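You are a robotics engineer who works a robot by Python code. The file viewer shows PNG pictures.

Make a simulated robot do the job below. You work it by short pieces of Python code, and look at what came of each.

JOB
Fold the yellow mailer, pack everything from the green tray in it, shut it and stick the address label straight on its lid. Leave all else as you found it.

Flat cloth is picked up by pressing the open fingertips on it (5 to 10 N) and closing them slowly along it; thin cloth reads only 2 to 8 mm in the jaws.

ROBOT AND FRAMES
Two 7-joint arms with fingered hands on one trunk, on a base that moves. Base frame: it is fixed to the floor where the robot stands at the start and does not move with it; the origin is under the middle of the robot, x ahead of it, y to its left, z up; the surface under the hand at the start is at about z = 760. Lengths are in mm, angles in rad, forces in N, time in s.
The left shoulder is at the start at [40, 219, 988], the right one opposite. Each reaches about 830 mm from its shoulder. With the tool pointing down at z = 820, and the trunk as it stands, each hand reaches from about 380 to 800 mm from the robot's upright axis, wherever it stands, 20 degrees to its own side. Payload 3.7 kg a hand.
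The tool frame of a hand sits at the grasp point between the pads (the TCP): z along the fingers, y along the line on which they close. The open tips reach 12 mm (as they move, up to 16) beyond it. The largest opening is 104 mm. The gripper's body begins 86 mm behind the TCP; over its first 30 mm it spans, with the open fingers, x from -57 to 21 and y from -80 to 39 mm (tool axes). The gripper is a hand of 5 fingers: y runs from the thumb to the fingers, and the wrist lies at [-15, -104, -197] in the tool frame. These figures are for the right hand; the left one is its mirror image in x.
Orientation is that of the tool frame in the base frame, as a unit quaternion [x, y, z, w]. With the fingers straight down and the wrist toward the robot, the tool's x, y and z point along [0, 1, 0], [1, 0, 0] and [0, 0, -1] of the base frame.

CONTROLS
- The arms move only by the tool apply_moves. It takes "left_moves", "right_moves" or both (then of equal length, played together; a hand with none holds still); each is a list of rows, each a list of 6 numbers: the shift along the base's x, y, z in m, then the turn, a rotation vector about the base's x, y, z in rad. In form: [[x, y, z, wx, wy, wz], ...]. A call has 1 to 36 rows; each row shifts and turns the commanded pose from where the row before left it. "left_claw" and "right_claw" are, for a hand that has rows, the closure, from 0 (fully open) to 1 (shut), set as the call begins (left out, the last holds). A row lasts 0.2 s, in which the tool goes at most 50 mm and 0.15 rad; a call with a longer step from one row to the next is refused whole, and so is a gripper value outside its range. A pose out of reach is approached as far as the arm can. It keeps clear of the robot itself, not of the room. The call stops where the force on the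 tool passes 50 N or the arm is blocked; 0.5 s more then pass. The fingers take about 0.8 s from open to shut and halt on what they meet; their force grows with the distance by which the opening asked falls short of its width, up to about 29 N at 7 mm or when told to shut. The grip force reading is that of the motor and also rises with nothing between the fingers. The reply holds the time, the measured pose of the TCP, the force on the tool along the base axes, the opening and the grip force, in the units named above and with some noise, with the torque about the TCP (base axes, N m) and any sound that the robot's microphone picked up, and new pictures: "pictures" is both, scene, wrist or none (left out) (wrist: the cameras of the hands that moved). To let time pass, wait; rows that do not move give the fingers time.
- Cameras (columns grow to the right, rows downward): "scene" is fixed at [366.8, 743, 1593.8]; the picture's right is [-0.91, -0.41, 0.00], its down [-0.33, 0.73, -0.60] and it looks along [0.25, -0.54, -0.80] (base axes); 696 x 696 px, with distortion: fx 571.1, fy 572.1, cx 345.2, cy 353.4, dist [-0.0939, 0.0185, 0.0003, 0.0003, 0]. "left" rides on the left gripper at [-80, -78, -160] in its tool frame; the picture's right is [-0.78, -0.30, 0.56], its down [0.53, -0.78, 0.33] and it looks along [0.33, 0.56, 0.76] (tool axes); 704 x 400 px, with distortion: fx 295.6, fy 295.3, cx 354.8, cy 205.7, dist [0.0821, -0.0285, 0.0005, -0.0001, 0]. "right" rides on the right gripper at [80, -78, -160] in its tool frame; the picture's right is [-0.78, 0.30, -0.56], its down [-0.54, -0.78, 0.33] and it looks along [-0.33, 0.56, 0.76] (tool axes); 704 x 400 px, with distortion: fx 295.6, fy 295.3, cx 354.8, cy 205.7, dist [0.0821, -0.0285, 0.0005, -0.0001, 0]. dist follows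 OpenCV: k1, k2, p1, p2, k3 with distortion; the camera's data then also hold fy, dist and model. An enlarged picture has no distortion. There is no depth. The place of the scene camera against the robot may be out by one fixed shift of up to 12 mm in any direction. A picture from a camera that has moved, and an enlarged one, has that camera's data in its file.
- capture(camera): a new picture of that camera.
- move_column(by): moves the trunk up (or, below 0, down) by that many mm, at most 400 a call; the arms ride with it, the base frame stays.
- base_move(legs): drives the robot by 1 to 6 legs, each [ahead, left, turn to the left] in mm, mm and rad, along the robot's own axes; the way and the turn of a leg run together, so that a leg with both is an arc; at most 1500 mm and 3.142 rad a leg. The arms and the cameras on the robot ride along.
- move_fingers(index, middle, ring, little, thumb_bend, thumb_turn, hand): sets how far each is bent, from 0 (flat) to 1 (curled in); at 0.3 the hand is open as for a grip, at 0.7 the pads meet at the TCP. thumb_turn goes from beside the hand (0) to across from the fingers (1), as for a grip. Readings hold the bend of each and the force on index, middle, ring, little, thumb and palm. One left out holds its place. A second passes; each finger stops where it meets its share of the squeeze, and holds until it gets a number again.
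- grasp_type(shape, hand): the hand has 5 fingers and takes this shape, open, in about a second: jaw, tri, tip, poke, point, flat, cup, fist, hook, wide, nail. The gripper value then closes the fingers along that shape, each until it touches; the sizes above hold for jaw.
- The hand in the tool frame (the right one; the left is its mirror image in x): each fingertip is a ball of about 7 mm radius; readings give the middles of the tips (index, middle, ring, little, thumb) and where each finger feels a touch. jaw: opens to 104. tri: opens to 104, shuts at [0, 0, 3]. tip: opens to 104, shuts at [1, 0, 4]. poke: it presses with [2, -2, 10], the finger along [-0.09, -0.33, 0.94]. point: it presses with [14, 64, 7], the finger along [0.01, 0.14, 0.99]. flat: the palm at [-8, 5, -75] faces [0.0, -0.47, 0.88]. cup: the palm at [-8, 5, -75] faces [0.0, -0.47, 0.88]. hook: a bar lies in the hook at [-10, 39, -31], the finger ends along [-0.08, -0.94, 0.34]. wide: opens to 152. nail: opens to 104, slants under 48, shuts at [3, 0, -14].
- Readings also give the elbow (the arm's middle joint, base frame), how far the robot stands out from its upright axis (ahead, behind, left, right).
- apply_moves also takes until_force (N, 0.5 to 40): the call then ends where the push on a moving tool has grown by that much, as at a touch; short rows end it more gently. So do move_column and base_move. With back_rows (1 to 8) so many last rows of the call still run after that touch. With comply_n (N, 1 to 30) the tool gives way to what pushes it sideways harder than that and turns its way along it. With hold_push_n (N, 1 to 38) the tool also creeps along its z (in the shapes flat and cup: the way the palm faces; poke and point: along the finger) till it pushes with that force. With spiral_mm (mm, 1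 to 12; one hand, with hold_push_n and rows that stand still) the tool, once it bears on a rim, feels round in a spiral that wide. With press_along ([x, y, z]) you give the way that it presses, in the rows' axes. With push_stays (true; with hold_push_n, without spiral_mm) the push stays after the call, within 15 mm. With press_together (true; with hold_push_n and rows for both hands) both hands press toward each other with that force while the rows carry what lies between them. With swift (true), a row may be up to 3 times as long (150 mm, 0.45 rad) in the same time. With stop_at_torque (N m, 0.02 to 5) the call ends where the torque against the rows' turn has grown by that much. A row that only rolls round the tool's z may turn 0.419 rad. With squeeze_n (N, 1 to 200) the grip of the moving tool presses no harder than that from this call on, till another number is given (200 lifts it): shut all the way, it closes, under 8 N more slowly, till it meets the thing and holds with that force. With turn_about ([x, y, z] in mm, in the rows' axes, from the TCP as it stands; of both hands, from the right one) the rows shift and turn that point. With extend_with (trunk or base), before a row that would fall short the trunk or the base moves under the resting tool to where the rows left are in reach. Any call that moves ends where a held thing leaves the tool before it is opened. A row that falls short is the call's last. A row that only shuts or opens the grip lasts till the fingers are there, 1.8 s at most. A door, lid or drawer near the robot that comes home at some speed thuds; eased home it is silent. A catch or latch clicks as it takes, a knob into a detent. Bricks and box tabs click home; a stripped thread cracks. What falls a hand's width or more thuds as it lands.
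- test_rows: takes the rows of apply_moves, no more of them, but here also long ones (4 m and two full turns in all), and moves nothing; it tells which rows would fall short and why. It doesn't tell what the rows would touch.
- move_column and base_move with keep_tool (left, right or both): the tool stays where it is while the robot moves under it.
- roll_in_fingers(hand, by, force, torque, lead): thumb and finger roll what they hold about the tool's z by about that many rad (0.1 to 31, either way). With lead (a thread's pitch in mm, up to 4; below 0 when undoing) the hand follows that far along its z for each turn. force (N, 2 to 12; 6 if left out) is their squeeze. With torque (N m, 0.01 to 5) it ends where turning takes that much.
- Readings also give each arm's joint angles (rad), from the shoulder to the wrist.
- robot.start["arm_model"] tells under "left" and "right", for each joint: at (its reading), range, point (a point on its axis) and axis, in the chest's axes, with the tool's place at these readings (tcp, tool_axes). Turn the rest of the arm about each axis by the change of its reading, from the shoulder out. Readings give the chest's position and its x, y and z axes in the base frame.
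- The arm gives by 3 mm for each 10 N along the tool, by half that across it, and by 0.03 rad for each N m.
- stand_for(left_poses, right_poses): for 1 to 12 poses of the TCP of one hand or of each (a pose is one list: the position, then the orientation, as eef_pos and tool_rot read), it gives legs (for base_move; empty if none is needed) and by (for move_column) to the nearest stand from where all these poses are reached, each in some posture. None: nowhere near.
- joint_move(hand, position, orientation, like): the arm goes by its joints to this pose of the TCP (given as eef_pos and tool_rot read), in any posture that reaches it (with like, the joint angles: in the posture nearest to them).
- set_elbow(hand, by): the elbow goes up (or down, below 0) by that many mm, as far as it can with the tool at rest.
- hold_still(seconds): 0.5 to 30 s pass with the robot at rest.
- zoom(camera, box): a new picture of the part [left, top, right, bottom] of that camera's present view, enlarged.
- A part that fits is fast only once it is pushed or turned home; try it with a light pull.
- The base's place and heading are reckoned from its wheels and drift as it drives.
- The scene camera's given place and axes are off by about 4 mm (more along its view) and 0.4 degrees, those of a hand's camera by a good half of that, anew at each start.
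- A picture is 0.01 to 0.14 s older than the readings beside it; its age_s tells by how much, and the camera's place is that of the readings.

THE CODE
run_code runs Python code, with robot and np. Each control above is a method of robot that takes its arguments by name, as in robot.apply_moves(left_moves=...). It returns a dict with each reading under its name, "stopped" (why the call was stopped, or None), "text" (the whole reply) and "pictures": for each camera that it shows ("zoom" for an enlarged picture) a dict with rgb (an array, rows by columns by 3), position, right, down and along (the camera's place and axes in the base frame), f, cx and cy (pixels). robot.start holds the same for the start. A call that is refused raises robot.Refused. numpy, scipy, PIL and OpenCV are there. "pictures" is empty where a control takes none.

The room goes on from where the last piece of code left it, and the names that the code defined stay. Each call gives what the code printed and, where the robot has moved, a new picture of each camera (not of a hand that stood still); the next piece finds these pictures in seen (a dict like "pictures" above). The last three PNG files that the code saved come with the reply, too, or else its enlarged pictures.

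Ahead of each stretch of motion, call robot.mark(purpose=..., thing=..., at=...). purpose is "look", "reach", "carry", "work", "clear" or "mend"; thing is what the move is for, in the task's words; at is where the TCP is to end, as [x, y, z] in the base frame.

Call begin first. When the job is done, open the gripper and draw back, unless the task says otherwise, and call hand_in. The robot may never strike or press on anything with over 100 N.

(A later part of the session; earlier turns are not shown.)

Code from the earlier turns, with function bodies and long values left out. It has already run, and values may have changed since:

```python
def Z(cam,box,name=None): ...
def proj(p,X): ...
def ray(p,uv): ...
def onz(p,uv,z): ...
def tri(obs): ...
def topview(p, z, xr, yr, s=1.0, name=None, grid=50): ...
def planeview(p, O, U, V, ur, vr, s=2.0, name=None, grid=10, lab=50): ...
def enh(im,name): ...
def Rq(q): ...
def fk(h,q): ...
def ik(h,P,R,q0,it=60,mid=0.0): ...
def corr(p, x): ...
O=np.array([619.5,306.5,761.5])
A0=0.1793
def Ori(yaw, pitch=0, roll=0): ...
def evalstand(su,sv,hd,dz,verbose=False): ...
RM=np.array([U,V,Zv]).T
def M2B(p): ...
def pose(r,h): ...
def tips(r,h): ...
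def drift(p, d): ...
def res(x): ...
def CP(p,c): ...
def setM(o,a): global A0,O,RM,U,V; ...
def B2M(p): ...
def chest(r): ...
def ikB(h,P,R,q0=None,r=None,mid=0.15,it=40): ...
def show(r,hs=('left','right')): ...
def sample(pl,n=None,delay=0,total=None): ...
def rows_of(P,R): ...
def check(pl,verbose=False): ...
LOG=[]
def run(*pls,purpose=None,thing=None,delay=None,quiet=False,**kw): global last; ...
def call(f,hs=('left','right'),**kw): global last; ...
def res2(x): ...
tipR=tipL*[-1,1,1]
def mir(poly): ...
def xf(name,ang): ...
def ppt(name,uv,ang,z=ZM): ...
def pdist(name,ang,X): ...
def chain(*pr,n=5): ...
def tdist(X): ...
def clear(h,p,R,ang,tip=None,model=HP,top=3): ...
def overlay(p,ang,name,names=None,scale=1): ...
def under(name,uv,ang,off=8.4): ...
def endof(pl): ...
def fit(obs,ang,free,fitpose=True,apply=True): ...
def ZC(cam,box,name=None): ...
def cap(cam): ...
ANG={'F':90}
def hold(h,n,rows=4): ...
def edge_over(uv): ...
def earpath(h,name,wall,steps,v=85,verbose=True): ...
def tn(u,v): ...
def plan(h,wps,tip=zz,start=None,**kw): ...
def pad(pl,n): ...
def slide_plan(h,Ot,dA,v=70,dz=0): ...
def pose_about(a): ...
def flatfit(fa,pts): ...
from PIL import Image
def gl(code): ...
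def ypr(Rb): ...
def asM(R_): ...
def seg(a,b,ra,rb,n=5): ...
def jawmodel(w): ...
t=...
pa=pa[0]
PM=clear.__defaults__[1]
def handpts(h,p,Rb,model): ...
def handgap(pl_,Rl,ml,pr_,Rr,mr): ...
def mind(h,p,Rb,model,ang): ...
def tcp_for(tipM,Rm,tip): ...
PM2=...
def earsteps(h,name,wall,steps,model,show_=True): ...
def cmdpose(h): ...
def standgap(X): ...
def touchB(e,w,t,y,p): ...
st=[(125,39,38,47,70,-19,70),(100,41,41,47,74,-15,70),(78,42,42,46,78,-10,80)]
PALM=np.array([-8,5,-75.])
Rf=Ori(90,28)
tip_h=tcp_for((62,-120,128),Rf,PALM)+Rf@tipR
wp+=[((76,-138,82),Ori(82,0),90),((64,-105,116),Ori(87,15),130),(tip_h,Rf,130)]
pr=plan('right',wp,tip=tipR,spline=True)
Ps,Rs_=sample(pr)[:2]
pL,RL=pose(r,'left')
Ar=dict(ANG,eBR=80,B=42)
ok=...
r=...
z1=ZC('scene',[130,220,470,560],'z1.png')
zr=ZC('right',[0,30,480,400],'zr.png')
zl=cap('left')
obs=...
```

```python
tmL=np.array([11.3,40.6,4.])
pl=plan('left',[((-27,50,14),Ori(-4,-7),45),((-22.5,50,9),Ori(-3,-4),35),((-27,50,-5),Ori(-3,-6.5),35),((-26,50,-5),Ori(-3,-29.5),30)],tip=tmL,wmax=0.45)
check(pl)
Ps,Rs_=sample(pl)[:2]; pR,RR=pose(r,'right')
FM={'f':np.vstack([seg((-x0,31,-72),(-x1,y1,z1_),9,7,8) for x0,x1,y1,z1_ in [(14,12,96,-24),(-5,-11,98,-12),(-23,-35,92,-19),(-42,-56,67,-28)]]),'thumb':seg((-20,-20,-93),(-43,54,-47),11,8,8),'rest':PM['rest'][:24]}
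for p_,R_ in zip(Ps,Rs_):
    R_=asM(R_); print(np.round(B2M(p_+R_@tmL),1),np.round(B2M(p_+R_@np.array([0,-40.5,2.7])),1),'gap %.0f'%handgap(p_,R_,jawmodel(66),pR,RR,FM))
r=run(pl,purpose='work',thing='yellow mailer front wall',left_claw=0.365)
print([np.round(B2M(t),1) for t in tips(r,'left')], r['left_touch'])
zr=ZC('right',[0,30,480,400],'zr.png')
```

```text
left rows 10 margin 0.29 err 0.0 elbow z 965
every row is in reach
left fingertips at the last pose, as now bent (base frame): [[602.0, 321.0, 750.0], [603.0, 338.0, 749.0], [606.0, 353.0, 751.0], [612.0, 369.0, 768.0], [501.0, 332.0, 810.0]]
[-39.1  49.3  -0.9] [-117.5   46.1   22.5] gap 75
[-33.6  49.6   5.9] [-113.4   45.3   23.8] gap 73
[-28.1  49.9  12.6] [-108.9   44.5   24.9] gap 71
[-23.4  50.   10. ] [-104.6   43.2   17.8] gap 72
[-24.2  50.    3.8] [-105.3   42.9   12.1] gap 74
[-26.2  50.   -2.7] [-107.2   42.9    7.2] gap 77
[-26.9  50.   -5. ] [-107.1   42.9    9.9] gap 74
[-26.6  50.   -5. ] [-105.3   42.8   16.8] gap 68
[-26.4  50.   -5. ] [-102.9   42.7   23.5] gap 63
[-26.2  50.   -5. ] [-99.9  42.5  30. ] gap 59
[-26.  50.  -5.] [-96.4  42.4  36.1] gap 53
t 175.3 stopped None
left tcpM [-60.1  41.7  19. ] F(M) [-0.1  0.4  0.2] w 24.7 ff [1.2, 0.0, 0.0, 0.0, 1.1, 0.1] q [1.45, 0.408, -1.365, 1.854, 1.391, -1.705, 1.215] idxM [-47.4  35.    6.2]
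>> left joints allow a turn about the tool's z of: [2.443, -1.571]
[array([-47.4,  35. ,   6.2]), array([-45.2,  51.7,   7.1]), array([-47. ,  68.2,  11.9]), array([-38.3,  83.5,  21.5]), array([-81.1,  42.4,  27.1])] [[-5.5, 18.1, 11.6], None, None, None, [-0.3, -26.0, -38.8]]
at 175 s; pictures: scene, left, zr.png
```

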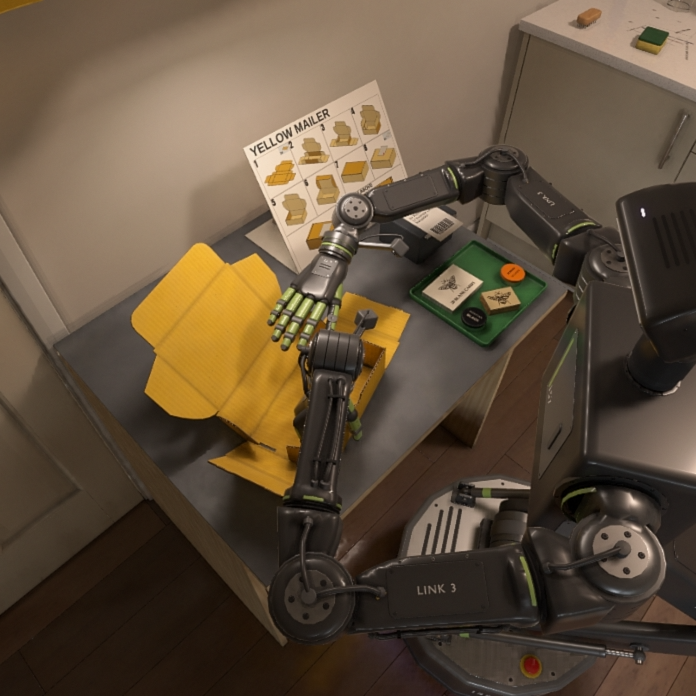

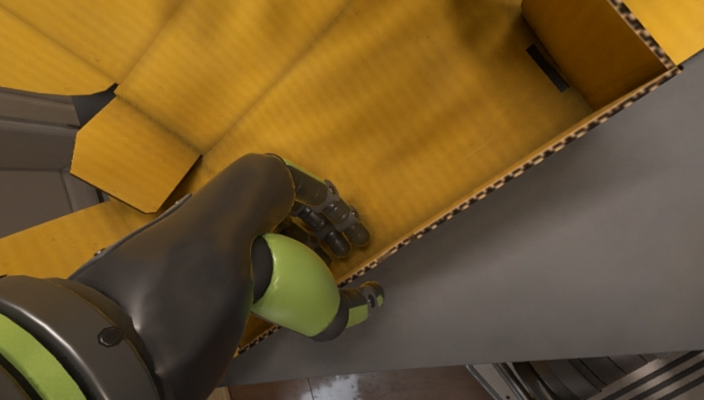

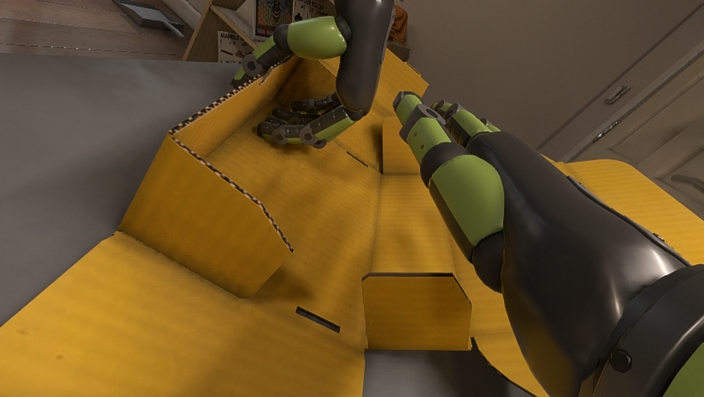

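```python
print(r['text'][:1500])
for e in LOG:
    print(e['time'],e['left_shape'],'w',e['left_grip_width'],'gf',e['left_gripper_force'],e['left_finger forces'],e['left_bend'],'Fz',e['left_ft_force'][2],[k for k in e if 'left' in k and ('squeez' in k or 'press' in k)])
```

```text
time: 175.3
left_eef_pos: [552.4, 330.1, 781.6]
left_tool_rot: [0.7, 0.666, -0.18, -0.185]
left_ft_force: [-0.1, 0.4, 0.2]
left_torque: [0.03, -0.12, 0.04]
left_grip_width: 24.7
left_gripper_force: 0.6
left_shape: jaw
left_bend: [0.63, 0.62, 0.65, 0.65, 0.59, 1.0]
left_finger forces: [1.2, 0.0, 0.0, 0.0, 1.1, 0.1]
left_fingertips: [[-5.9, 17.7, 4.6], [10.9, 18.3, 3.1], [27.3, 13.6, 0.2], [43.0, 15.6, -12.1], [-0.4, -22.2, 3.4]]
left_touch: [[-5.5, 18.1, 11.6], -, -, -, [-0.3, -26.0, -38.8]]
left_joint angles: [1.45, 0.408, -1.365, 1.854, 1.391, -1.705, 1.215]
left_elbow: [456.1, 617.1, 951.5]
right_eef_pos: [669.8, 198.5, 819.9]
right_tool_rot: [-0.002, 0.971, 0.24, -0.001]
right_ft_force: [-0.4, -1.0, -0.2]
right_torque: [0.0, -0.02, -0.01]
right_grip_width: 0.1
right_gripper_force: 0.0
right_shape: flat
right_bend: [0.0, 0.0, 0.0, 0.01, 0.7, 0.0]
right_finger forces: [0.0, 0.0, 0.0, 0.0, 0.1, 0.1]
right_fingertips: [[11.7, 95.8, -23.6], [-11.0, 105.6, -20.3], [-33.3, 98.2, -24.4], [-55.4, 74.8, -35.2], [39.7, 57.2, -47.4]]
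right_joint angles: [1.47, 0.977, -1.559, 1.66, 2.522, -0.806, -1.211]
right_elbow: [471.2, -186.4, 966.5]
left joints allow a turn about the tool's z of: [2.443, -1.571]
trunk travel left (down, up): [-225.0, 246.0]
robot x, y, heading: [174.9, 242.9, 0.147]
stands out: [555.0, 428.0, 390.0, 538.0]
chest position: [173.9, 244.3, 984.3]
chest axes: [[0.9893, 0.1462, -0.0016], [-0.1462, 0.9893, 0.001], [0.0017, -0.0007, 1.0]]
10.0 jaw w 103.7 gf 0.1 [0.0, 0.1, 0.0, 0.0, 0.1, 0.0] [0.3, 0.3, 0.3, 0.3, 0.3, 0.97] Fz -1.5 []
11.4 jaw w 103.7 gf 0.0 [0.0, 0.0, 0.1, 0.0, 0.0, 0.0] [0.3, 0.3, 0.3, 0.3, 0.3, 0.97] Fz -0.7 []
13.0 point w 0.0 gf 0.0 [0.1, 0.1, 0.0, 0.0, 0.1, 0.0] [0.27, 0.99, 0.96, 0.96, 0.97, 0.59] Fz 0.1 []
15.1 fingers w 51.3 gf 0.1 [0.1, 0.1, 0.1, 0.0, 0.0, 0.0] [0.0, 1.0, 1.0, 1.0, 0.99, 0.87] Fz -0.7 []
19.7 fingers w 51.0 gf 0.0 [0.3, 0.0, 0.1, 0.0, 0.0, 0.1] [0.0, 1.0, 1.0, 1.0, 0.99, 0.87] Fz 0.2 []
22.7 fingers w 48.5 gf 0.8 [3.0, 0.1, 0.0, 0.1, 0.0, 0.0] [0.02, 1.0, 1.0, 1.0, 0.99, 0.87] Fz 1.2 []
24.2 fingers w 54.9 gf 1.0 [2.8, 0.0, 0.0, 0.0, 0.0, 0.0] [0.0, 1.0, 1.0, 1.0, 0.99, 0.87] Fz -1.4 []
25.5 fingers w 52.2 gf 1.6 [4.2, 0.0, 0.1, 0.1, 0.1, 0.1] [0.0, 1.0, 1.0, 1.0, 0.99, 0.87] Fz -1.6 []
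27.6 fingers w 54.7 gf 0.3 [0.5, 0.0, 0.0, 0.0, 0.0, 0.0] [0.0, 1.0, 1.0, 1.0, 0.99, 0.87] Fz -0.6 []
29.6 fingers w 51.5 gf 0.1 [0.7, 0.0, 0.0, 0.0, 0.1, 0.1] [0.0, 1.0, 1.0, 1.0, 0.99, 0.87] Fz -0.3 []
31.4 fingers w 50.7 gf 0.0 [0.0, 0.0, 0.0, 0.0, 0.1, 0.0] [0.0, 1.0, 1.0, 1.0, 0.99, 0.87] Fz 0.5 []
32.7 fingers w 50.7 gf 0.1 [0.1, 0.0, 0.0, 0.1, 0.0, 0.1] [0.0, 1.0, 1.0, 1.0, 0.99, 0.87] Fz 0.4 []
34.2 fingers w 50.7 gf 0.0 [0.0, 0.1, 0.0, 0.0, 0.0, 0.0] [0.0, 1.0, 1.0, 1.0, 0.99, 0.87] Fz -0.2 []
36.7 fingers w 52.0 gf 7.2 [13.9, 0.1, 0.0, 0.0, 0.0, 0.1] [0.0, 1.0, 1.0, 1.0, 0.99, 0.87] Fz 8.7 []
38.2 fingers w 52.0 gf 6.5 [13.6, 0.1, 0.1, 0.1, 0.1, 0.0] [0.0, 1.0, 1.0, 1.0, 0.99, 0.87] Fz 9.0 []
40.6 fingers w 52.0 gf 0.2 [0.1, 0.0, 0.0, 0.0, 0.0, 0.0] [0.0, 1.0, 1.0, 1.0, 0.99, 0.87] Fz -1.5 []
43.1 fingers w 46.4 gf 0.1 [0.6, 0.0, 0.0, 0.0, 0.0, 0.2] [0.07, 1.0, 1.0, 1.0, 0.99, 0.87] Fz 0.3 []
48.0 fingers w 50.3 gf 0.1 [0.1, 0.1, 0.1, 0.1, 0.1, 0.0] [0.0, 1.0, 1.0, 1.0, 0.99, 0.87] Fz -0.3 []
49.5 fingers w 51.1 gf 0.0 [0.0, 0.0, 0.1, 0.0, 0.0, 0.0] [0.0, 1.0, 1.0, 1.0, 0.99, 0.87] Fz -0.3 []
50.6 fingers w 51.1 gf 0.0 [0.0, 0.0, 0.0, 0.1, 0.0, 0.0] [0.0, 1.0, 1.0, 1.0, 0.99, 0.87] Fz 0.0 []
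52.5 fingers w 51.1 gf 0.2 [0.1, 0.1, 0.0, 0.1, 0.1, 0.0] [0.0, 1.0, 1.0, 1.0, 0.99, 0.87] Fz 0.7 []
57.4 fingers w 51.1 gf 0.1 [0.0, 0.0, 0.0, 0.1, 0.1, 0.0] [0.0, 1.0, 1.0, 1.0, 0.99, 0.87] Fz 0.0 []
58.5 fingers w 51.1 gf 0.0 [0.0, 0.0, 0.0, 0.0, 0.1, 0.1] [0.0, 1.0, 1.0, 1.0, 0.99, 0.87] Fz 0.8 []
61.2 fingers w 51.1 gf 0.1 [0.0, 0.0, 0.0, 0.1, 0.0, 0.0] [0.0, 1.0, 1.0, 1.0, 0.99, 0.87] Fz 0.5 []
63.0 fingers w 51.1 gf 0.0 [0.1, 0.1, 0.0, 0.0, 0.0, 0.0] [0.0, 1.0, 1.0, 1.0, 0.99, 0.87] Fz 0.3 []
66.7 fingers w 55.5 gf 0.1 [0.2, 0.1, 0.0, 0.0, 0.0, 0.0] [0.0, 1.0, 1.0, 1.0, 0.99, 0.87] Fz 0.2 []
68.7 fingers w 51.3 gf 0.1 [0.1, 0.0, 0.0, 0.0, 0.0, 0.0] [0.0, 1.0, 1.0, 1.0, 0.99, 0.87] Fz -0.4 []
70.5 fingers w 51.6 gf 0.7 [0.2, 0.0, 0.1, 0.0, 0.0, 0.0] [0.0, 1.0, 1.0, 1.0, 0.99, 0.87] Fz -0.7 []
72.8 fingers w 51.3 gf 0.1 [0.1, 0.1, 0.0, 0.0, 0.0, 0.0] [0.0, 1.0, 1.0, 1.0, 0.99, 0.87] Fz 0.0 []
76.0 fingers w 58.5 gf 4.5 [8.7, 0.0, 0.0, 0.0, 0.1, 0.0] [0.0, 1.0, 1.0, 1.0, 0.99, 0.87] Fz 2.3 []
77.2 fingers w 55.9 gf 1.2 [1.5, 0.1, 0.0, 0.1, 0.1, 0.0] [0.0, 1.0, 1.0, 1.0, 0.99, 0.87] Fz 0.3 []
79.3 fingers w 55.9 gf 5.3 [10.0, 0.1, 0.1, 0.0, 0.0, 0.0] [0.0, 1.0, 1.0, 1.0, 0.99, 0.87] Fz 4.3 []
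80.4 fingers w 63.1 gf 9.1 [17.6, 0.0, 0.0, 0.0, 0.0, 0.0] [0.0, 1.0, 1.0, 1.0, 0.99, 0.87] Fz 12.5 []
83.7 fingers w 50.9 gf 0.0 [0.0, 0.1, 0.0, 0.0, 0.1, 0.3] [0.0, 1.0, 1.0, 1.0, 0.99, 0.87] Fz 0.1 []
86.6 fingers w 49.4 gf 2.3 [3.9, 0.0, 0.1, 0.1, 0.1, 0.0] [0.02, 1.0, 1.0, 1.0, 0.99, 0.87] Fz 4.4 []
87.5 fingers w 52.7 gf 2.0 [3.6, 0.0, 0.1, 0.0, 0.0, 0.1] [0.0, 1.0, 1.0, 1.0, 0.99, 0.87] Fz 1.7 []
91.3 fingers w 51.1 gf 0.1 [0.1, 0.0, 0.0, 0.0, 0.1, 0.0] [0.0, 1.0, 1.0, 1.0, 0.99, 0.87] Fz 0.4 []
94.0 fingers w 53.6 gf 0.2 [0.4, 0.0, 0.0, 0.0, 0.0, 0.1] [0.0, 1.0, 1.0, 1.0, 0.99, 0.87] Fz 0.5 []
98.5 fingers w 50.2 gf 0.0 [0.1, 0.0, 0.0, 0.0, 0.0, 0.1] [0.01, 1.0, 1.0, 1.0, 0.99, 0.87] Fz 0.5 []
99.8 fingers w 50.2 gf 0.0 [0.0, 0.0, 0.1, 0.0, 0.0, 0.0] [0.01, 1.0, 1.0, 1.0, 0.99, 0.87] Fz -0.6 []
100.7 fingers w 50.2 gf 0.1 [0.0, 0.1, 0.1, 0.0, 0.0, 0.0] [0.01, 1.0, 1.0, 1.0, 0.99, 0.87] Fz 0.0 []
102.1 fingers w 50.2 gf 0.1 [0.1, 0.1, 0.0, 0.1, 0.0, 0.0] [0.01, 1.0, 1.0, 1.0, 0.99, 0.87] Fz -0.4 []
104.4 fingers w 51.7 gf 0.4 [0.3, 0.1, 0.0, 0.0, 0.0, 0.0] [0.0, 1.0, 1.0, 1.0, 0.99, 0.87] Fz -0.2 []
108.3 fingers w 55.5 gf 1.6 [2.5, 0.0, 0.0, 0.0, 0.0, 0.1] [0.0, 1.0, 1.0, 1.0, 0.99, 0.87] Fz 1.4 []
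109.4 fingers w 48.0 gf 1.7 [3.6, 0.0, 0.1, 0.1, 0.0, 0.0] [0.05, 1.0, 1.0, 1.0, 0.99, 0.87] Fz 3.5 []
112.3 fingers w 51.9 gf 0.7 [1.0, 0.1, 0.1, 0.0, 0.0, 0.0] [0.0, 1.0, 1.0, 1.0, 0.99, 0.87] Fz -1.3 []
116.3 fingers w 50.9 gf 0.1 [0.0, 0.0, 0.0, 0.1, 0.0, 0.1] [0.0, 1.0, 1.0, 1.0, 0.99, 0.87] Fz 0.5 []
117.2 jaw w 91.7 gf 0.0 [0.0, 0.1, 0.0, 0.1, 0.0, 0.0] [0.29, 0.37, 0.34, 0.41, 0.34, 0.97] Fz -0.2 []
118.9 jaw w 95.2 gf 0.0 [0.1, 0.0, 0.1, 0.1, 0.0, 0.0] [0.31, 0.3, 0.3, 0.34, 0.35, 0.97] Fz -0.4 []
129.0 jaw w 94.5 gf 0.0 [0.0, 14.6, 0.0, 0.1, 0.0, 0.0] [0.31, 0.3, 0.3, 0.32, 0.35, 0.97] Fz 14.9 []
139.5 jaw w 94.5 gf 0.1 [0.0, 22.9, 0.0, 0.0, 0.0, 0.0] [0.31, 0.31, 0.3, 0.32, 0.35, 0.97] Fz 22.5 []
156.3 jaw w 94.9 gf 0.0 [0.0, 24.0, 0.0, 0.1, 0.1, 0.0] [0.31, 0.3, 0.3, 0.32, 0.35, 0.97] Fz 24.0 []
164.2 jaw w 94.9 gf 0.1 [0.1, 21.4, 0.1, 0.0, 0.1, 0.0] [0.31, 0.3, 0.3, 0.32, 0.35, 0.97] Fz 21.2 []
165.5 jaw w 95.0 gf 0.0 [0.0, 23.7, 0.0, 0.0, 0.0, 0.0] [0.31, 0.3, 0.3, 0.32, 0.35, 0.97] Fz 23.9 []
175.3 jaw w 24.7 gf 0.6 [1.2, 0.0, 0.0, 0.0, 1.1, 0.1] [0.63, 0.62, 0.65, 0.65, 0.59, 1.0] Fz 0.2 []
at 175 s; pictures: none, as the robot has not moved
```

```python
z1=ZC('scene',[130,220,470,560],'z1.png')
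obs=[(zr,'base',(39.1,-108.75),0,(318,319)),(zr,'F',(-140.3,-112.4),-1.3,(170,134)),(zr,'eFR',(-137.2,-157),-1.3,(262,205)),(zr,'eFR',(-124.2,-181.8),-1.3,(292,250)),
(zr,'eBR',(124.2,-181.8),-1.3,(452,275)),(zr,'eBR',(81.5,-181.8),-1.3,(369,274)),(zr,'eBR',(137.2,-157),-1.3,(470,306)),(zr,'eBR',(140.3,-112.4),-2.6,(467,350)),(zr,'oR',(-75.4,-115.1),0,(114,236)),(zr,'base',(39.1,108.75),0,(357,159))]
ANG.update(F=90)
A_=dict(ANG); fit(obs,A_,['B','F','eFR','eBR'],fitpose=True,apply=True); print(A_,O,np.degrees(A0))
overlay(z1,A_,'o1.png')
```

```text
shift(M) [ 8.4 -0.7  0. ] turn deg -0.77 {'B': 39.6, 'F': 93.0, 'eFR': 87.8, 'eBR': 86.0} res mm [ 0.5 -0.1 -0.3  1.2 -0.4 -0.2 -0.  -0.1  0.4 -0.2 -0.3  0.5  1.5 -0.9  1.5 -0.2 -1.5 -1.8  0.8 -0.4]
{'F': 92.97233388928741, 'eFL': 83.34423718492437, 'B': 39.56189098570722, 'lid': 5.23884598522544, 'eBL': 70.48948097860799, 'dL': 3.2020382112770704, 'oL': 40.042856902096915, 'bL': 12.722672993900606, 'iL': 5, 'eFR': 87.80132449310601, 'eBR': 86.04787248238986} [621.2 288.2 762.6] -0.4174093143404826
at 175 s; pictures: z1.png, o1.png
```

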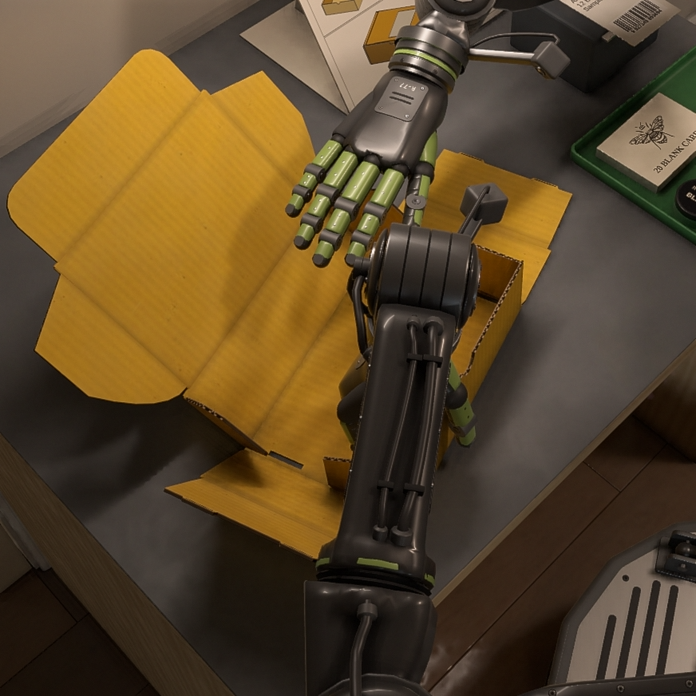

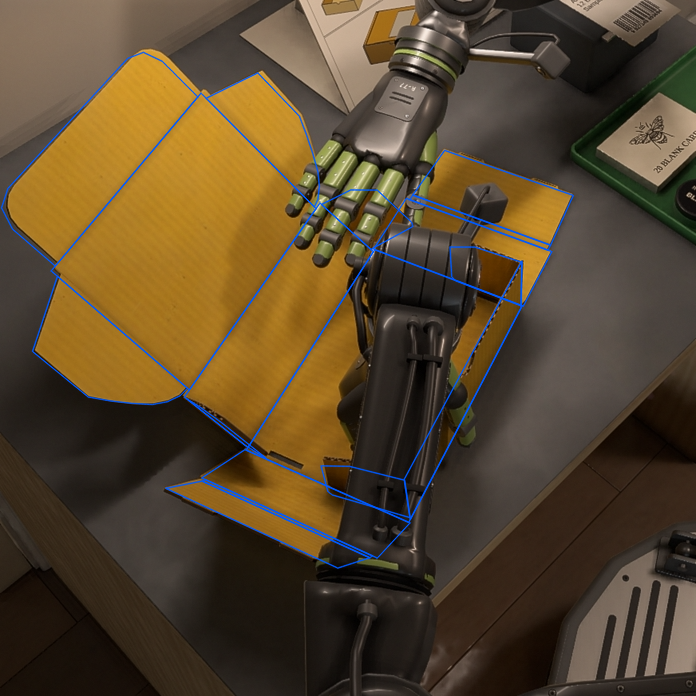

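```python
ANG.update(A_)
Rf=Ori(90,28,3)
def corners(Bd):
    An=dict(ANG,B=Bd); return ppt('eBR',(124.2,-181.8),An),ppt('eBR',(137.2,-157),An)
path=[]; up=60.; prev=None
for Bd in np.arange(39.5,85,5):
    c1,c2=corners(Bd); k=0 if c1[2]>c2[2] else 1; c=(c1,c2)[k]
    if prev is not None: up+=c[0]-prev[k][0]
    prev=(c1,c2); zp=c[2]+(c[0]-up)*np.sin(np.radians(3))
    path.append((up,-119,zp)); print(Bd,np.round(c1,1),np.round(c2,1),np.round(path[-1],1))
path=np.array(path)
p0,Rc=cmdpose('right')
pa=plan('right',[(path[0]+[0,0,9],Rf,90)],tip=PALM)
Ps,Rs_=sample(pa)[:2]; rows=rows_of(Ps,Rs_); print(len(rows))
rows+=[[0]*6]*3
for a,b in zip(path[:-1],path[1:]):
    d=RM@(b-a); rows.append([d[0]/1000,d[1]/1000,d[2]/1000,0,0,0])
rows+=[[0]*6]
t=robot.test_rows(right_moves=rows); print(t['text'])
robot.mark(purpose='work',thing='yellow mailer back wall',at=[float(x) for x in np.round(M2B(tcp_for(path[-1],Rf,PALM)))])
r=call('apply_moves',right_moves=rows,hold_push_n=6,press_along=[0,0,-1])
p_,R_=pose(r,'right'); print('palm',np.round(B2M(p_+R_@PALM),1),ypr(R_),r['right_touch'])
z1=ZC('scene',[130,220,470,560],'z1.png')
```

```text
Traceback (most recent call last):
  File "code122", line 8, in <module>
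    c1,c2=corners(Bd); k=0 if c1[2]>c2[2] else 1; c=(c1,c2)[k]
                              ~~^^^
IndexError: index 2 is out of bounds for axis 0 with size 1
at 175 s; pictures: none, as the robot has not moved
```

```python
def corners(Bd):
    An=dict(ANG,B=Bd); return np.ravel(ppt('eBR',(124.2,-181.8),An)),np.ravel(ppt('eBR',(137.2,-157),An))
path=[]; up=60.; prev=None
for Bd in np.arange(39.5,85,5):
    c1,c2=corners(Bd); k=0 if c1[2]>c2[2] else 1; c=(c1,c2)[k]
    if prev is not None: up+=c[0]-prev[k][0]
    prev=(c1,c2); zp=c[2]+(c[0]-up)*np.sin(np.radians(3))
    path.append((up,-119,zp)); print(Bd,np.round(c1,1),np.round(c2,1),np.round(path[-1],1))
path=np.array(path)
assert 80<path[0][2]<88 and -5<path[-1][0]<8 and 62<path[-1][2]<72
pa=plan('right',[(path[0]+[0,0,9],Rf,90)],tip=PALM)
Ps,Rs_=sample(pa)[:2]; rows=[list(x) for x in rows_of(Ps,Rs_)]; print(len(rows),np.round(B2M(Ps[0]),1),np.round(B2M(pose(r,'right')[0]),1))
assert np.linalg.norm(Ps[0]-pose(r,'right')[0])<3
rows+=[[0]*6]*3
for a,b in zip(path[:-1],path[1:]):
    d=RM@(b-a); rows.append([d[0]/1000,d[1]/1000,d[2]/1000,0,0,0])
rows+=[[0]*6]
t=robot.test_rows(right_moves=rows); print(t['text'])
robot.mark(purpose='work',thing='yellow mailer back wall',at=[float(x) for x in np.round(M2B(tcp_for(path[-1],Rf,PALM)))])
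r=call('apply_moves',right_moves=rows,hold_push_n=6,press_along=[0,0,-1])
p_,R_=pose(r,'right'); print('palm',np.round(B2M(p_+R_@PALM),1),ypr(R_),r['right_touch'])
z1=ZC('scene',[130,220,470,560],'z1.png')
```

```text
39.5 [  68.8 -117.2   83.9] [  94.5 -115.5   73. ] [  60.  -119.    84.3]
44.5 [  61.4 -117.2   83.1] [  88.  -115.5   74.5] [  52.6 -119.    83.5]
49.5 [  54.1 -117.2   81.6] [  81.3 -115.5   75.4] [  45.3 -119.    82.1]
54.5 [  46.9 -117.2   79.5] [  74.6 -115.5   75.7] [  38.1 -119.    80. ]
59.5 [  40.  -117.2   76.8] [  67.9 -115.5   75.5] [  31.2 -119.    77.3]
64.5 [  33.3 -117.2   73.5] [  61.2 -115.5   74.6] [  24.5 -119.    76.5]
69.5 [  26.9 -117.2   69.7] [  54.7 -115.5   73.2] [  18.  -119.    75.1]
74.5 [  20.9 -117.2   65.3] [  48.2 -115.5   71.2] [  11.6 -119.    73.1]
79.5 [  15.3 -117.2   60.4] [  42.  -115.5   68.7] [   5.3 -119.    70.6]
84.5 [  10.2 -117.2   55. ] [  36.  -115.5   65.6] [  -0.6 -119.    67.5]
3 [ 49.3 -89.3  57.3] [ 49.3 -89.3  57.3]
every row is in reach
right fingertips at the last pose, as now bent (base frame): [[597.0, 274.0, 840.0], [621.0, 284.0, 840.0], [642.0, 275.0, 839.0], [664.0, 249.0, 838.0], [569.0, 229.0, 844.0]]
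t 179.0 stopped None
left tcpM [-69.4  41.4  19. ] F(M) [-1.3  1.2  1.4] w 26.6 ff [0.4, 0.3, 0.1, 0.0, 1.5, 0.0] q [1.449, 0.41, -1.365, 1.854, 1.391, -1.703, 1.215] idxM [-55.8  34.7   7.2]
right tcpM [-11.3 -88.9  -1.7] F(M) [ 4.9 -1.5  8.5] w 0.1 ff [0.1, 0.1, 0.0, 0.1, 6.5, 3.3] q [1.3, 1.068, -1.553, 1.859, 2.456, -0.654, -1.213] idxM [-19.2 -15.4  64.8]
>> right joints allow a turn about the tool's z of: [0.524, -2.618]
palm [   0.2 -119.8   66.3] [89.8 28.1  3.1] [None, None, None, None, [26.2, 6.3, -65.2]]
at 179 s; pictures: scene, right, z1.png
```

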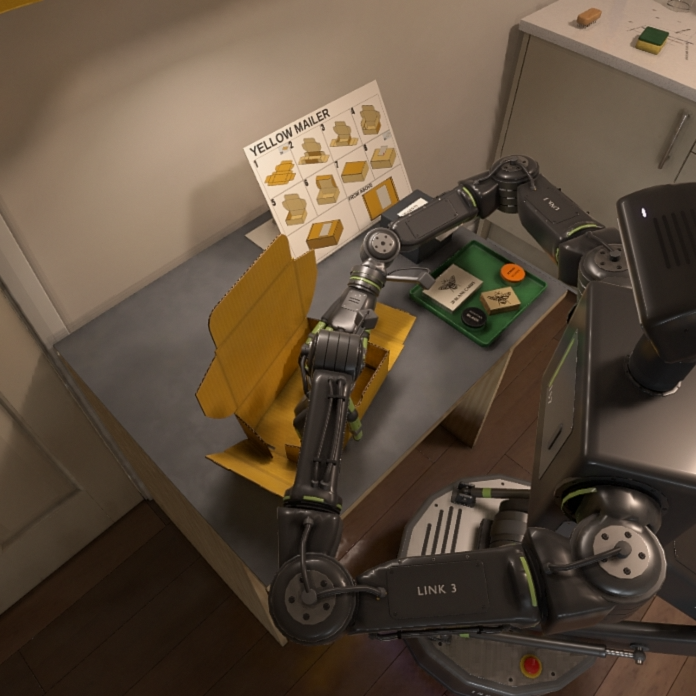

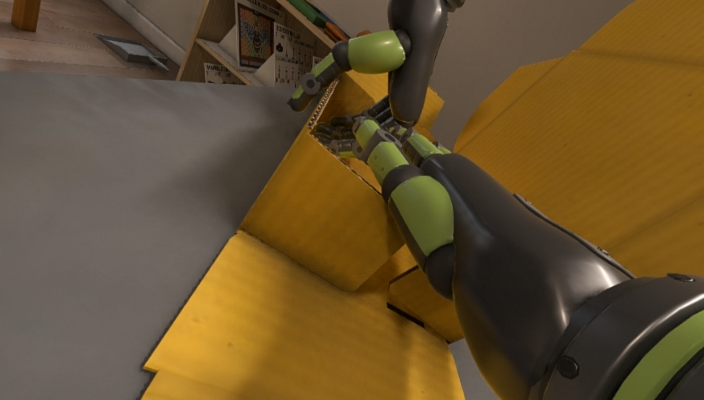

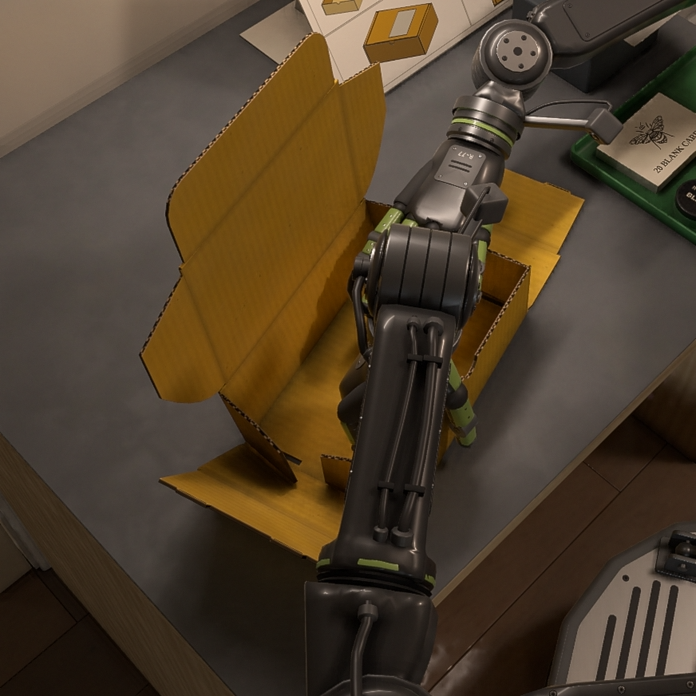

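```python
zr=ZC('right',[110,80,530,400],'zr.png'); zl=cap('left'); Image.fromarray(zl['rgb']).save('zl.png')
obs=[(z1,'iR',(-68.5,-255.9),0,(585,200)),(z1,'oR',(-75.4,-183.5),0,(560,257)),(z1,'F',(-140.3,-112.4),-1.3,(530,266)),(z1,'lid',(286.6,-105.1),0,(334,81)),(z1,'lid',(286.6,105.1),0,(180,267)),(z1,'dL',(260,163.4),0,(140,354)),(z1,'dR',(260,-163.4),0,(378,63)),
(z1,'B',(140.3,112.4),-1.3,(220,394)),(z1,'eBL',(124.2,181.8),-1.3,(288,463)),(z1,'iL',(68.5,255.9),-1.3,(159,480)),(z1,'oL',(75.4,183.5),-1.3,(197,470)),(z1,'oL',(75.4,115.1),0,(245,443)),(z1,'eFL',(-124.2,181.8),-1.3,(323,457))]
A_=dict(ANG,B=84,lid=8); fit(obs,A_,['B','F','lid','eBL','oL','eFL'],fitpose=True,apply=True); print(A_,O,np.degrees(A0))
overlay(z1,A_,'o1.png')
```

```text
shift(M) [-1.7 -0.7  0. ] turn deg -2.64 {'B': 82.1, 'F': 91.0, 'lid': -0.2, 'eBL': 71.8, 'oL': 39.7, 'eFL': 88.0} res mm [-0.1  0.6  0.3 -0.7 -0.1  1.5  0.8 -1.  -2.1  1.7  1.2  2.1 -0.4 -1.8  4.4  2.  -2.4 -2.9 -0.1 -0.1  0.5  0.2 -0.8 -0.9 -1.1 -0.7]
{'F': 91.02317477366293, 'eFL': 88.02753397186272, 'B': 82.12756951460749, 'lid': -0.22176033175418403, 'eBL': 71.8072651681675, 'dL': 3.2020382112770704, 'oL': 39.699892181075406, 'bL': 12.722672993900606, 'iL': 5, 'eFR': 87.80132449310601, 'eBR': 86.04787248238986} [619.5 287.5 762.6] -3.0537713224322482
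at 179 s; pictures: zr.png, zl.png, o1.png
```

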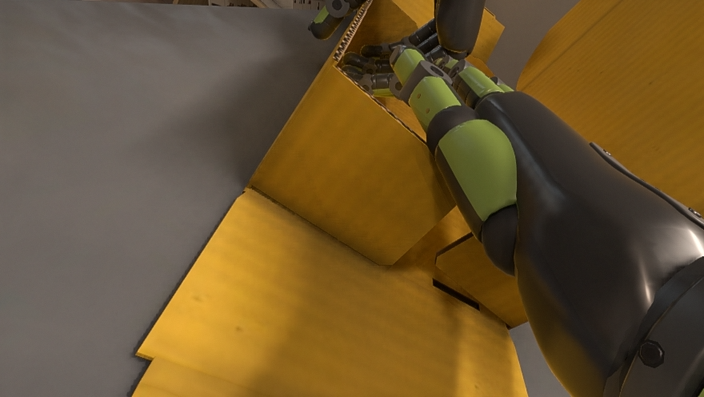

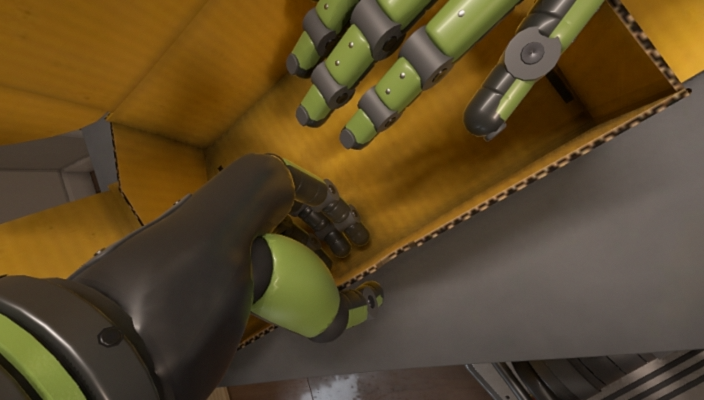

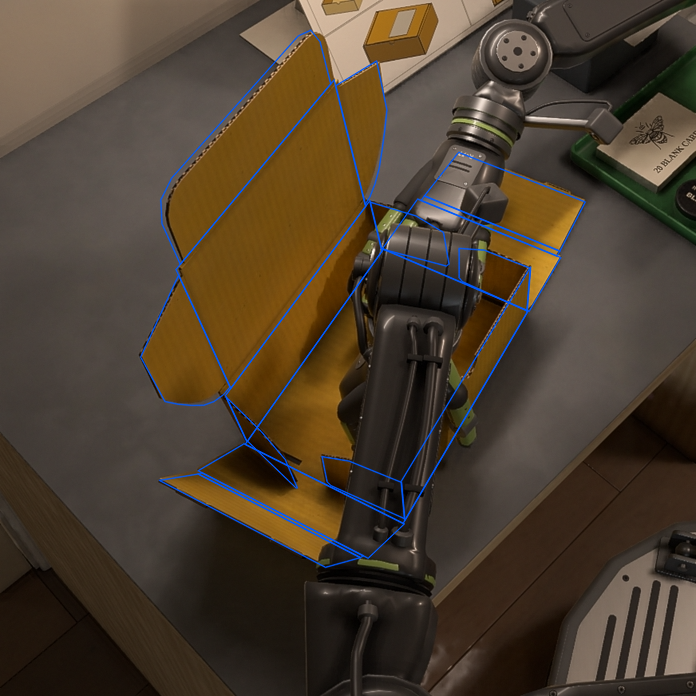

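```python
ANG.update(A_)
robot.mark(purpose='work',thing='yellow mailer right ears',at=[float(x) for x in np.round(pose(r,'right')[0])])
d=RM@np.array([1.5,0,0])/1000
r=call('apply_moves',right_moves=[[d[0],d[1],0,0,0,0]]+[[0]*6]*3,hold_push_n=18,press_along=[0,0,-1],push_stays=True)
p_,R_=pose(r,'right'); print('palm',np.round(B2M(p_+R_@PALM),1),ypr(R_),r['right_touch'],r['right_fingertips'])
z1=ZC('scene',[130,220,470,560],'z1.png'); overlay(z1,ANG,'o1.png')
```

```text
t 180.3 stopped stopped in row 4 (left hand): the held thing left the tool; the commanded pose is now the measured one
left tcpM [-71.4  36.8  28.1] F(M) [-7.5  1.  15.7] w 59.9 ff [8.8, 6.1, 0.7, 0.1, 0.0, 0.1] q [1.463, 0.405, -1.353, 1.854, 1.403, -1.712, 1.216] idxM [-42.4  30.5   7.9]
right tcpM [ -3.4 -90.7   0.2] F(M) [ 3.4 -0.2  6.5] w 0.1 ff [0.0, 0.1, 0.0, 0.1, 5.9, 0.8] q [1.297, 1.068, -1.546, 1.854, 2.449, -0.654, -1.213] idxM [-14.9 -17.6  66.5]
>> right joints allow a turn about the tool's z of: [0.349, -2.618]
>> stopped in row 4 (left hand): the held thing left the tool; the commanded pose is now the measured one
palm [   8.7 -121.1   68.4] [92.1 28.   2.5] [None, None, None, None, [28.2, 6.4, -65.4]] [[11.7, 95.8, -23.6], [-11.0, 105.6, -20.3], [-33.3, 98.2, -24.4], [-55.4, 74.8, -35.2], [39.5, 56.9, -46.7]]
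at 181 s; pictures: scene, left, z1.png, o1.png
```

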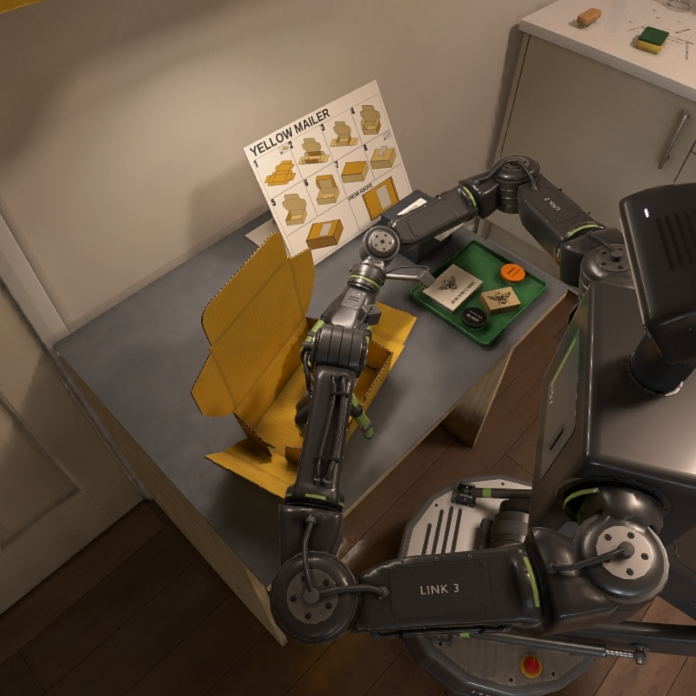

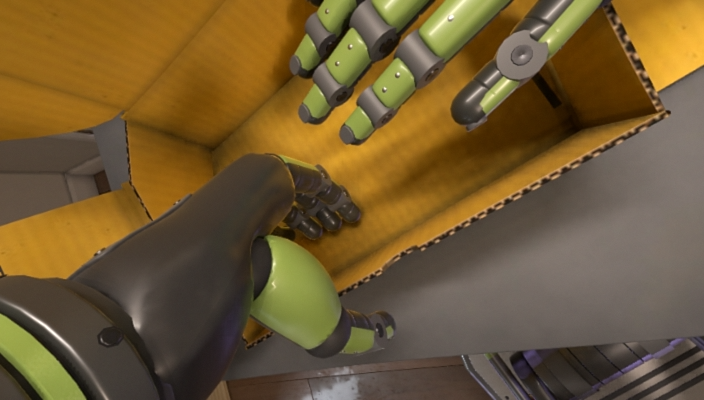

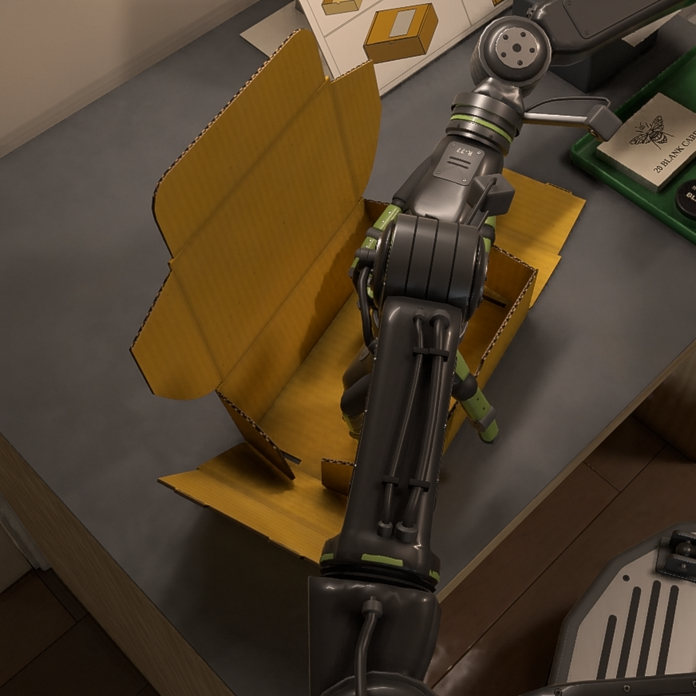

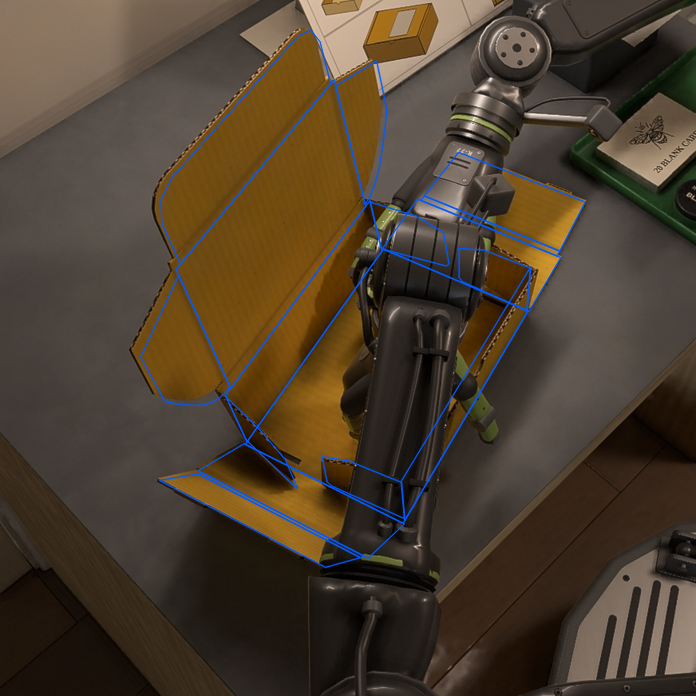

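```python
robot.mark(purpose='work',thing='yellow mailer right ears',at=[float(x) for x in np.round(pose(r,'right')[0])])
d=RM@np.array([1.,0,0])/1000
r=call('apply_moves',right_moves=[[d[0],d[1],0,0,0,0]]+[[0]*6]*3,hold_push_n=18,press_along=[0,0,-1],push_stays=True)
p_,R_=pose(r,'right'); print('palm',np.round(B2M(p_+R_@PALM),1),ypr(R_),r['right_touch'],r['right_fingertips'])
z1=ZC('scene',[130,220,470,560],'z1.png'); overlay(z1,ANG,'o1.png')
```

```text
t 181.9 stopped None
left tcpM [-71.5  36.6  31.6] F(M) [-7.1  1.1 20.5] w 65.1 ff [13.6, 7.0, 0.0, 0.1, 0.0, 0.0] q [1.466, 0.407, -1.349, 1.859, 1.401, -1.712, 1.218] idxM [-38.1  30.6   8.1]
right tcpM [ -3.4 -90.2  -1.2] F(M) [ 5.  -0.8 15.5] w 0.1 ff [0.0, 0.0, 0.0, 0.0, 11.4, 5.9] q [1.29, 1.063, -1.541, 1.843, 2.447, -0.66, -1.218] idxM [-15.1 -17.   64.9]
>> right joints allow a turn about the tool's z of: [0.524, -2.618]
palm [   8.7 -120.4   67. ] [92.2 27.9  2.4] [None, None, None, None, [27.4, 4.9, -65.8]] [[11.7, 95.8, -23.6], [-11.0, 105.6, -20.3], [-33.3, 98.2, -24.4], [-55.4, 74.8, -35.2], [38.0, 57.3, -46.8]]
at 182 s; pictures: scene, z1.png, o1.png
```

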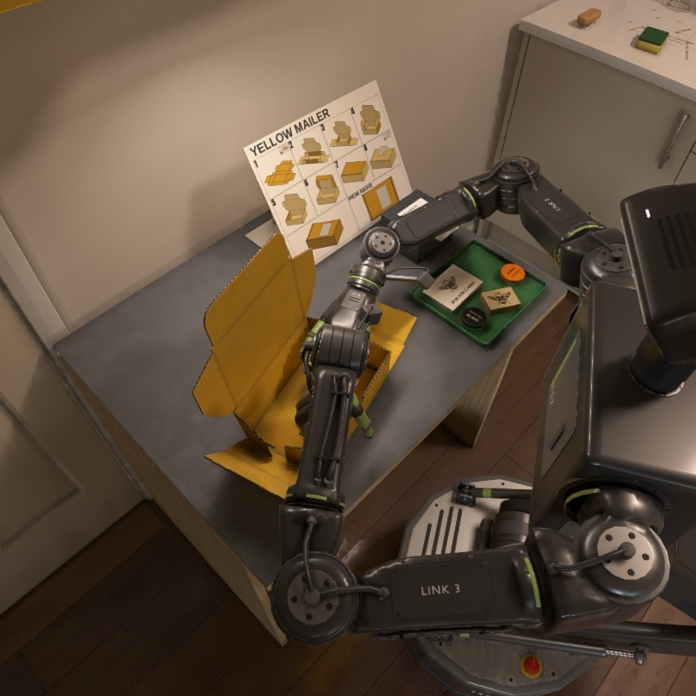

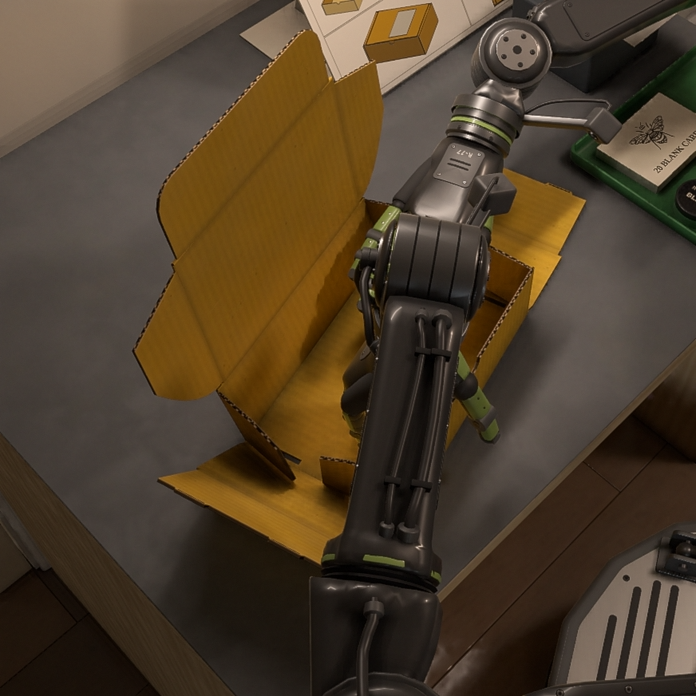

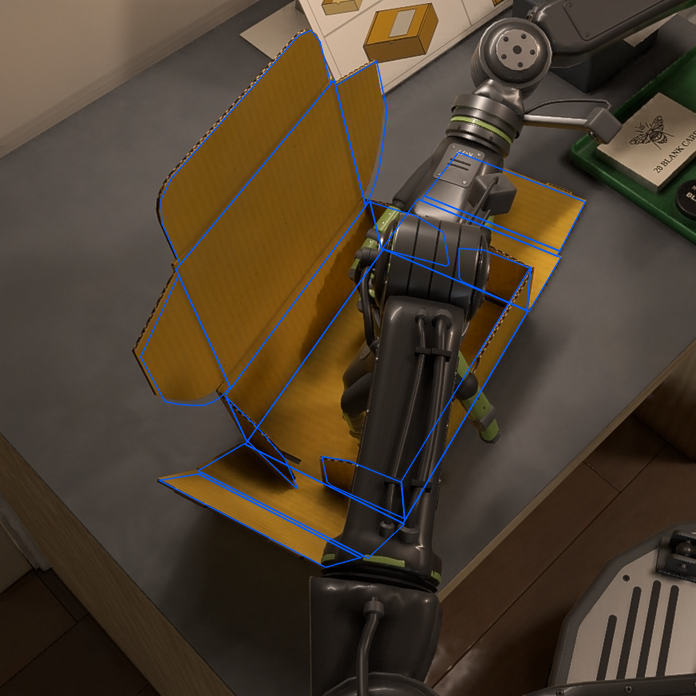

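```python
ANG.update(F=89.5,B=80.5,lid=1)
J66=jawmodel(66); J50=jawmodel(50)
tm66=np.array([11.3,40.6,4.]); tm50=np.array([11.3,32.5,4.])
pl=plan('left',[((-36,49,45),Ori(-3,-26),80),((-28,62,100),Ori(-12,-16),150),((-14,130,140),Ori(-38,5),220),((-4,215,138),Ori(-68,28),200),((0,238,105),Ori(-82,38),120),((0,226,88),Ori(-85,40),70)],tip=tm66,spline=True,wmax=0.7)
check(pl)
Ps,Rs_=sample(pl)[:2]; pR,RR=pose(r,'right')
for p_,R_ in zip(Ps,Rs_):
    R_=asM(R_); print(np.round(B2M(p_+R_@tm66)),ypr(R_),'gap %.0f'%handgap(p_,R_,J66,pR,RR,FM),mind('left',p_,R_,J66,ANG))
print()
roll=[]
for a,h_,pt,lv,sp in [(48,18,40,238,60),(62,18,40,237,90),(76,19,40,236,90),(88,24,38,235,80),(90,45,34,235,60),(90,68,29,235,60),(90,88,24,235,50),(90,104,21,235,40)]:
    An=dict(ANG,oL=a,bL=h_*0.58,iL=h_*0.42,eBL=92,eFL=92); t=under('iL',(0,lv),An); Rm=Ori(-88,pt)
    tc=tcp_for(t,Rm,tm50)
    print(a,h_,np.round(t),'thumb',np.round(tc+Rm@[0,-32.5,3]),mind('left',M2B(tc),RM@Rm,J50,An),'gap %.0f'%handgap(M2B(tc),RM@Rm,J50,pR,RR,FM))
    roll.append((t,Rm,sp))
```

```text
left rows 18 margin 0.35 err 0.0 elbow z 879
every row is in reach
left fingertips at the last pose, as now bent (base frame): [[615.0, 513.0, 850.0], [632.0, 513.0, 851.0], [649.0, 516.0, 854.0], [663.0, 524.0, 864.0], [618.0, 576.0, 799.0]]
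[-36.  49.  -1.] [  0.1 -29.5  -1. ] gap 27 middle/base -8 middle/z0 -6 thumb/F 8
[-37.  49.  13.] [ -0.8 -28.4  -0.7] gap 27 middle/base 6 middle/z0 8 thumb/F 17
[-37.  49.  28.] [ -1.9 -27.2  -0.4] gap 26 middle/base 21 thumb/F 23 middle/z0 24
[-36.  49.  44.] [ -3.  -26.1  -0. ] gap 29 little/eFL 26 thumb/F 28 middle/base 37
[-34.  51.  68.] [ -6.5 -22.1  -0.2] gap 38 index/F 31 little/eFL 33 middle/base 61
[-29.  59.  95.] [-11.1 -17.   -0.1] gap 55 index/F 43 ring/eFL 46 little/eBL 71
[-25.  70. 110.] [-16.5 -12.4  -0.7] gap 71 ring/eFL 52 index/F 54 ring/eBL 74
[-22.  85. 121.] [-22.8  -7.3  -1.2] gap 90 ring/eFL 58 thumb/F 62 ring/eBL 73
[-18. 102. 130.] [-29.   -2.3  -1.1] gap 110 middle/eFL 62 thumb/F 65 ring/eBL 74
[-15. 121. 137.] [-35.2   2.8  -0.5] gap 130 thumb/iL 52 index/eFL 68 thumb/F 75
[-13. 140. 143.] [-41.4   7.6  -0.6] gap 150 thumb/iL 31 index/eFL 74 little/dL 78
[-10. 158. 147.] [-47.8  12.5  -1.3] gap 170 thumb/iL 19 little/dL 78 thumb/bL 83
[ -8. 176. 149.] [-54.2  17.4  -1.5] gap 187 thumb/iL 25 little/dL 81 thumb/bL 90
[ -6. 194. 147.] [-60.5  22.3  -1.1] gap 203 middle/iL 37 little/dL 86 index/bL 92
[ -4. 212. 140.] [-66.8  27.1  -0.2] gap 218 middle/iL 29 index/bL 90 ring/dL 92
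[ -2. 229. 127.] [-73.3  31.8  -0.3] gap 231 index/iL 21 thumb/z0 80 index/bL 87
[ -0. 238. 111.] [-79.8  36.4  -0.2] gap 238 index/iL 21 thumb/z0 58 index/bL 81
[  0. 234.  97.] [-83.4  38.9  -0. ] gap 232 index/iL 17 thumb/z0 42 index/bL 70
[ -0. 226.  88.] [-85.  40.   0.] gap 223 index/iL 13 thumb/z0 32 index/bL 58

48 18 [  0. 191.  96.] thumb [-13. 241.  54.] index/iL -4 index/bL 40 index/oL 47 gap 190
62 18 [  0. 166. 110.] thumb [-13. 216.  69.] index/iL -0 index/bL 39 index/oL 46 gap 169
76 19 [  0. 136. 118.] thumb [-13. 186.  77.] index/iL -0 middle/bL 38 middle/oL 45 gap 144
88 24 [  0. 107. 118.] thumb [-13. 158.  79.] index/iL -0 thumb/bL 34 thumb/oL 34 gap 118
90 45 [  0.  86. 111.] thumb [-13. 140.  75.] index/iL -0 thumb/bL 18 thumb/oL 18 gap 97
90 68 [ 0. 72. 97.] thumb [-13. 129.  66.] index/iL 0 thumb/oL 5 thumb/bL 5 gap 78
90 88 [ 0. 65. 81.] thumb [-13. 125.  56.] middle/iL 0 thumb/oL 1 thumb/eFL 6 gap 65
90 104 [ 0. 64. 68.] thumb [-13. 124.  45.] middle/iL 0 thumb/oL 0 thumb/eFL 5 gap 60
at 182 s; pictures: scene
```

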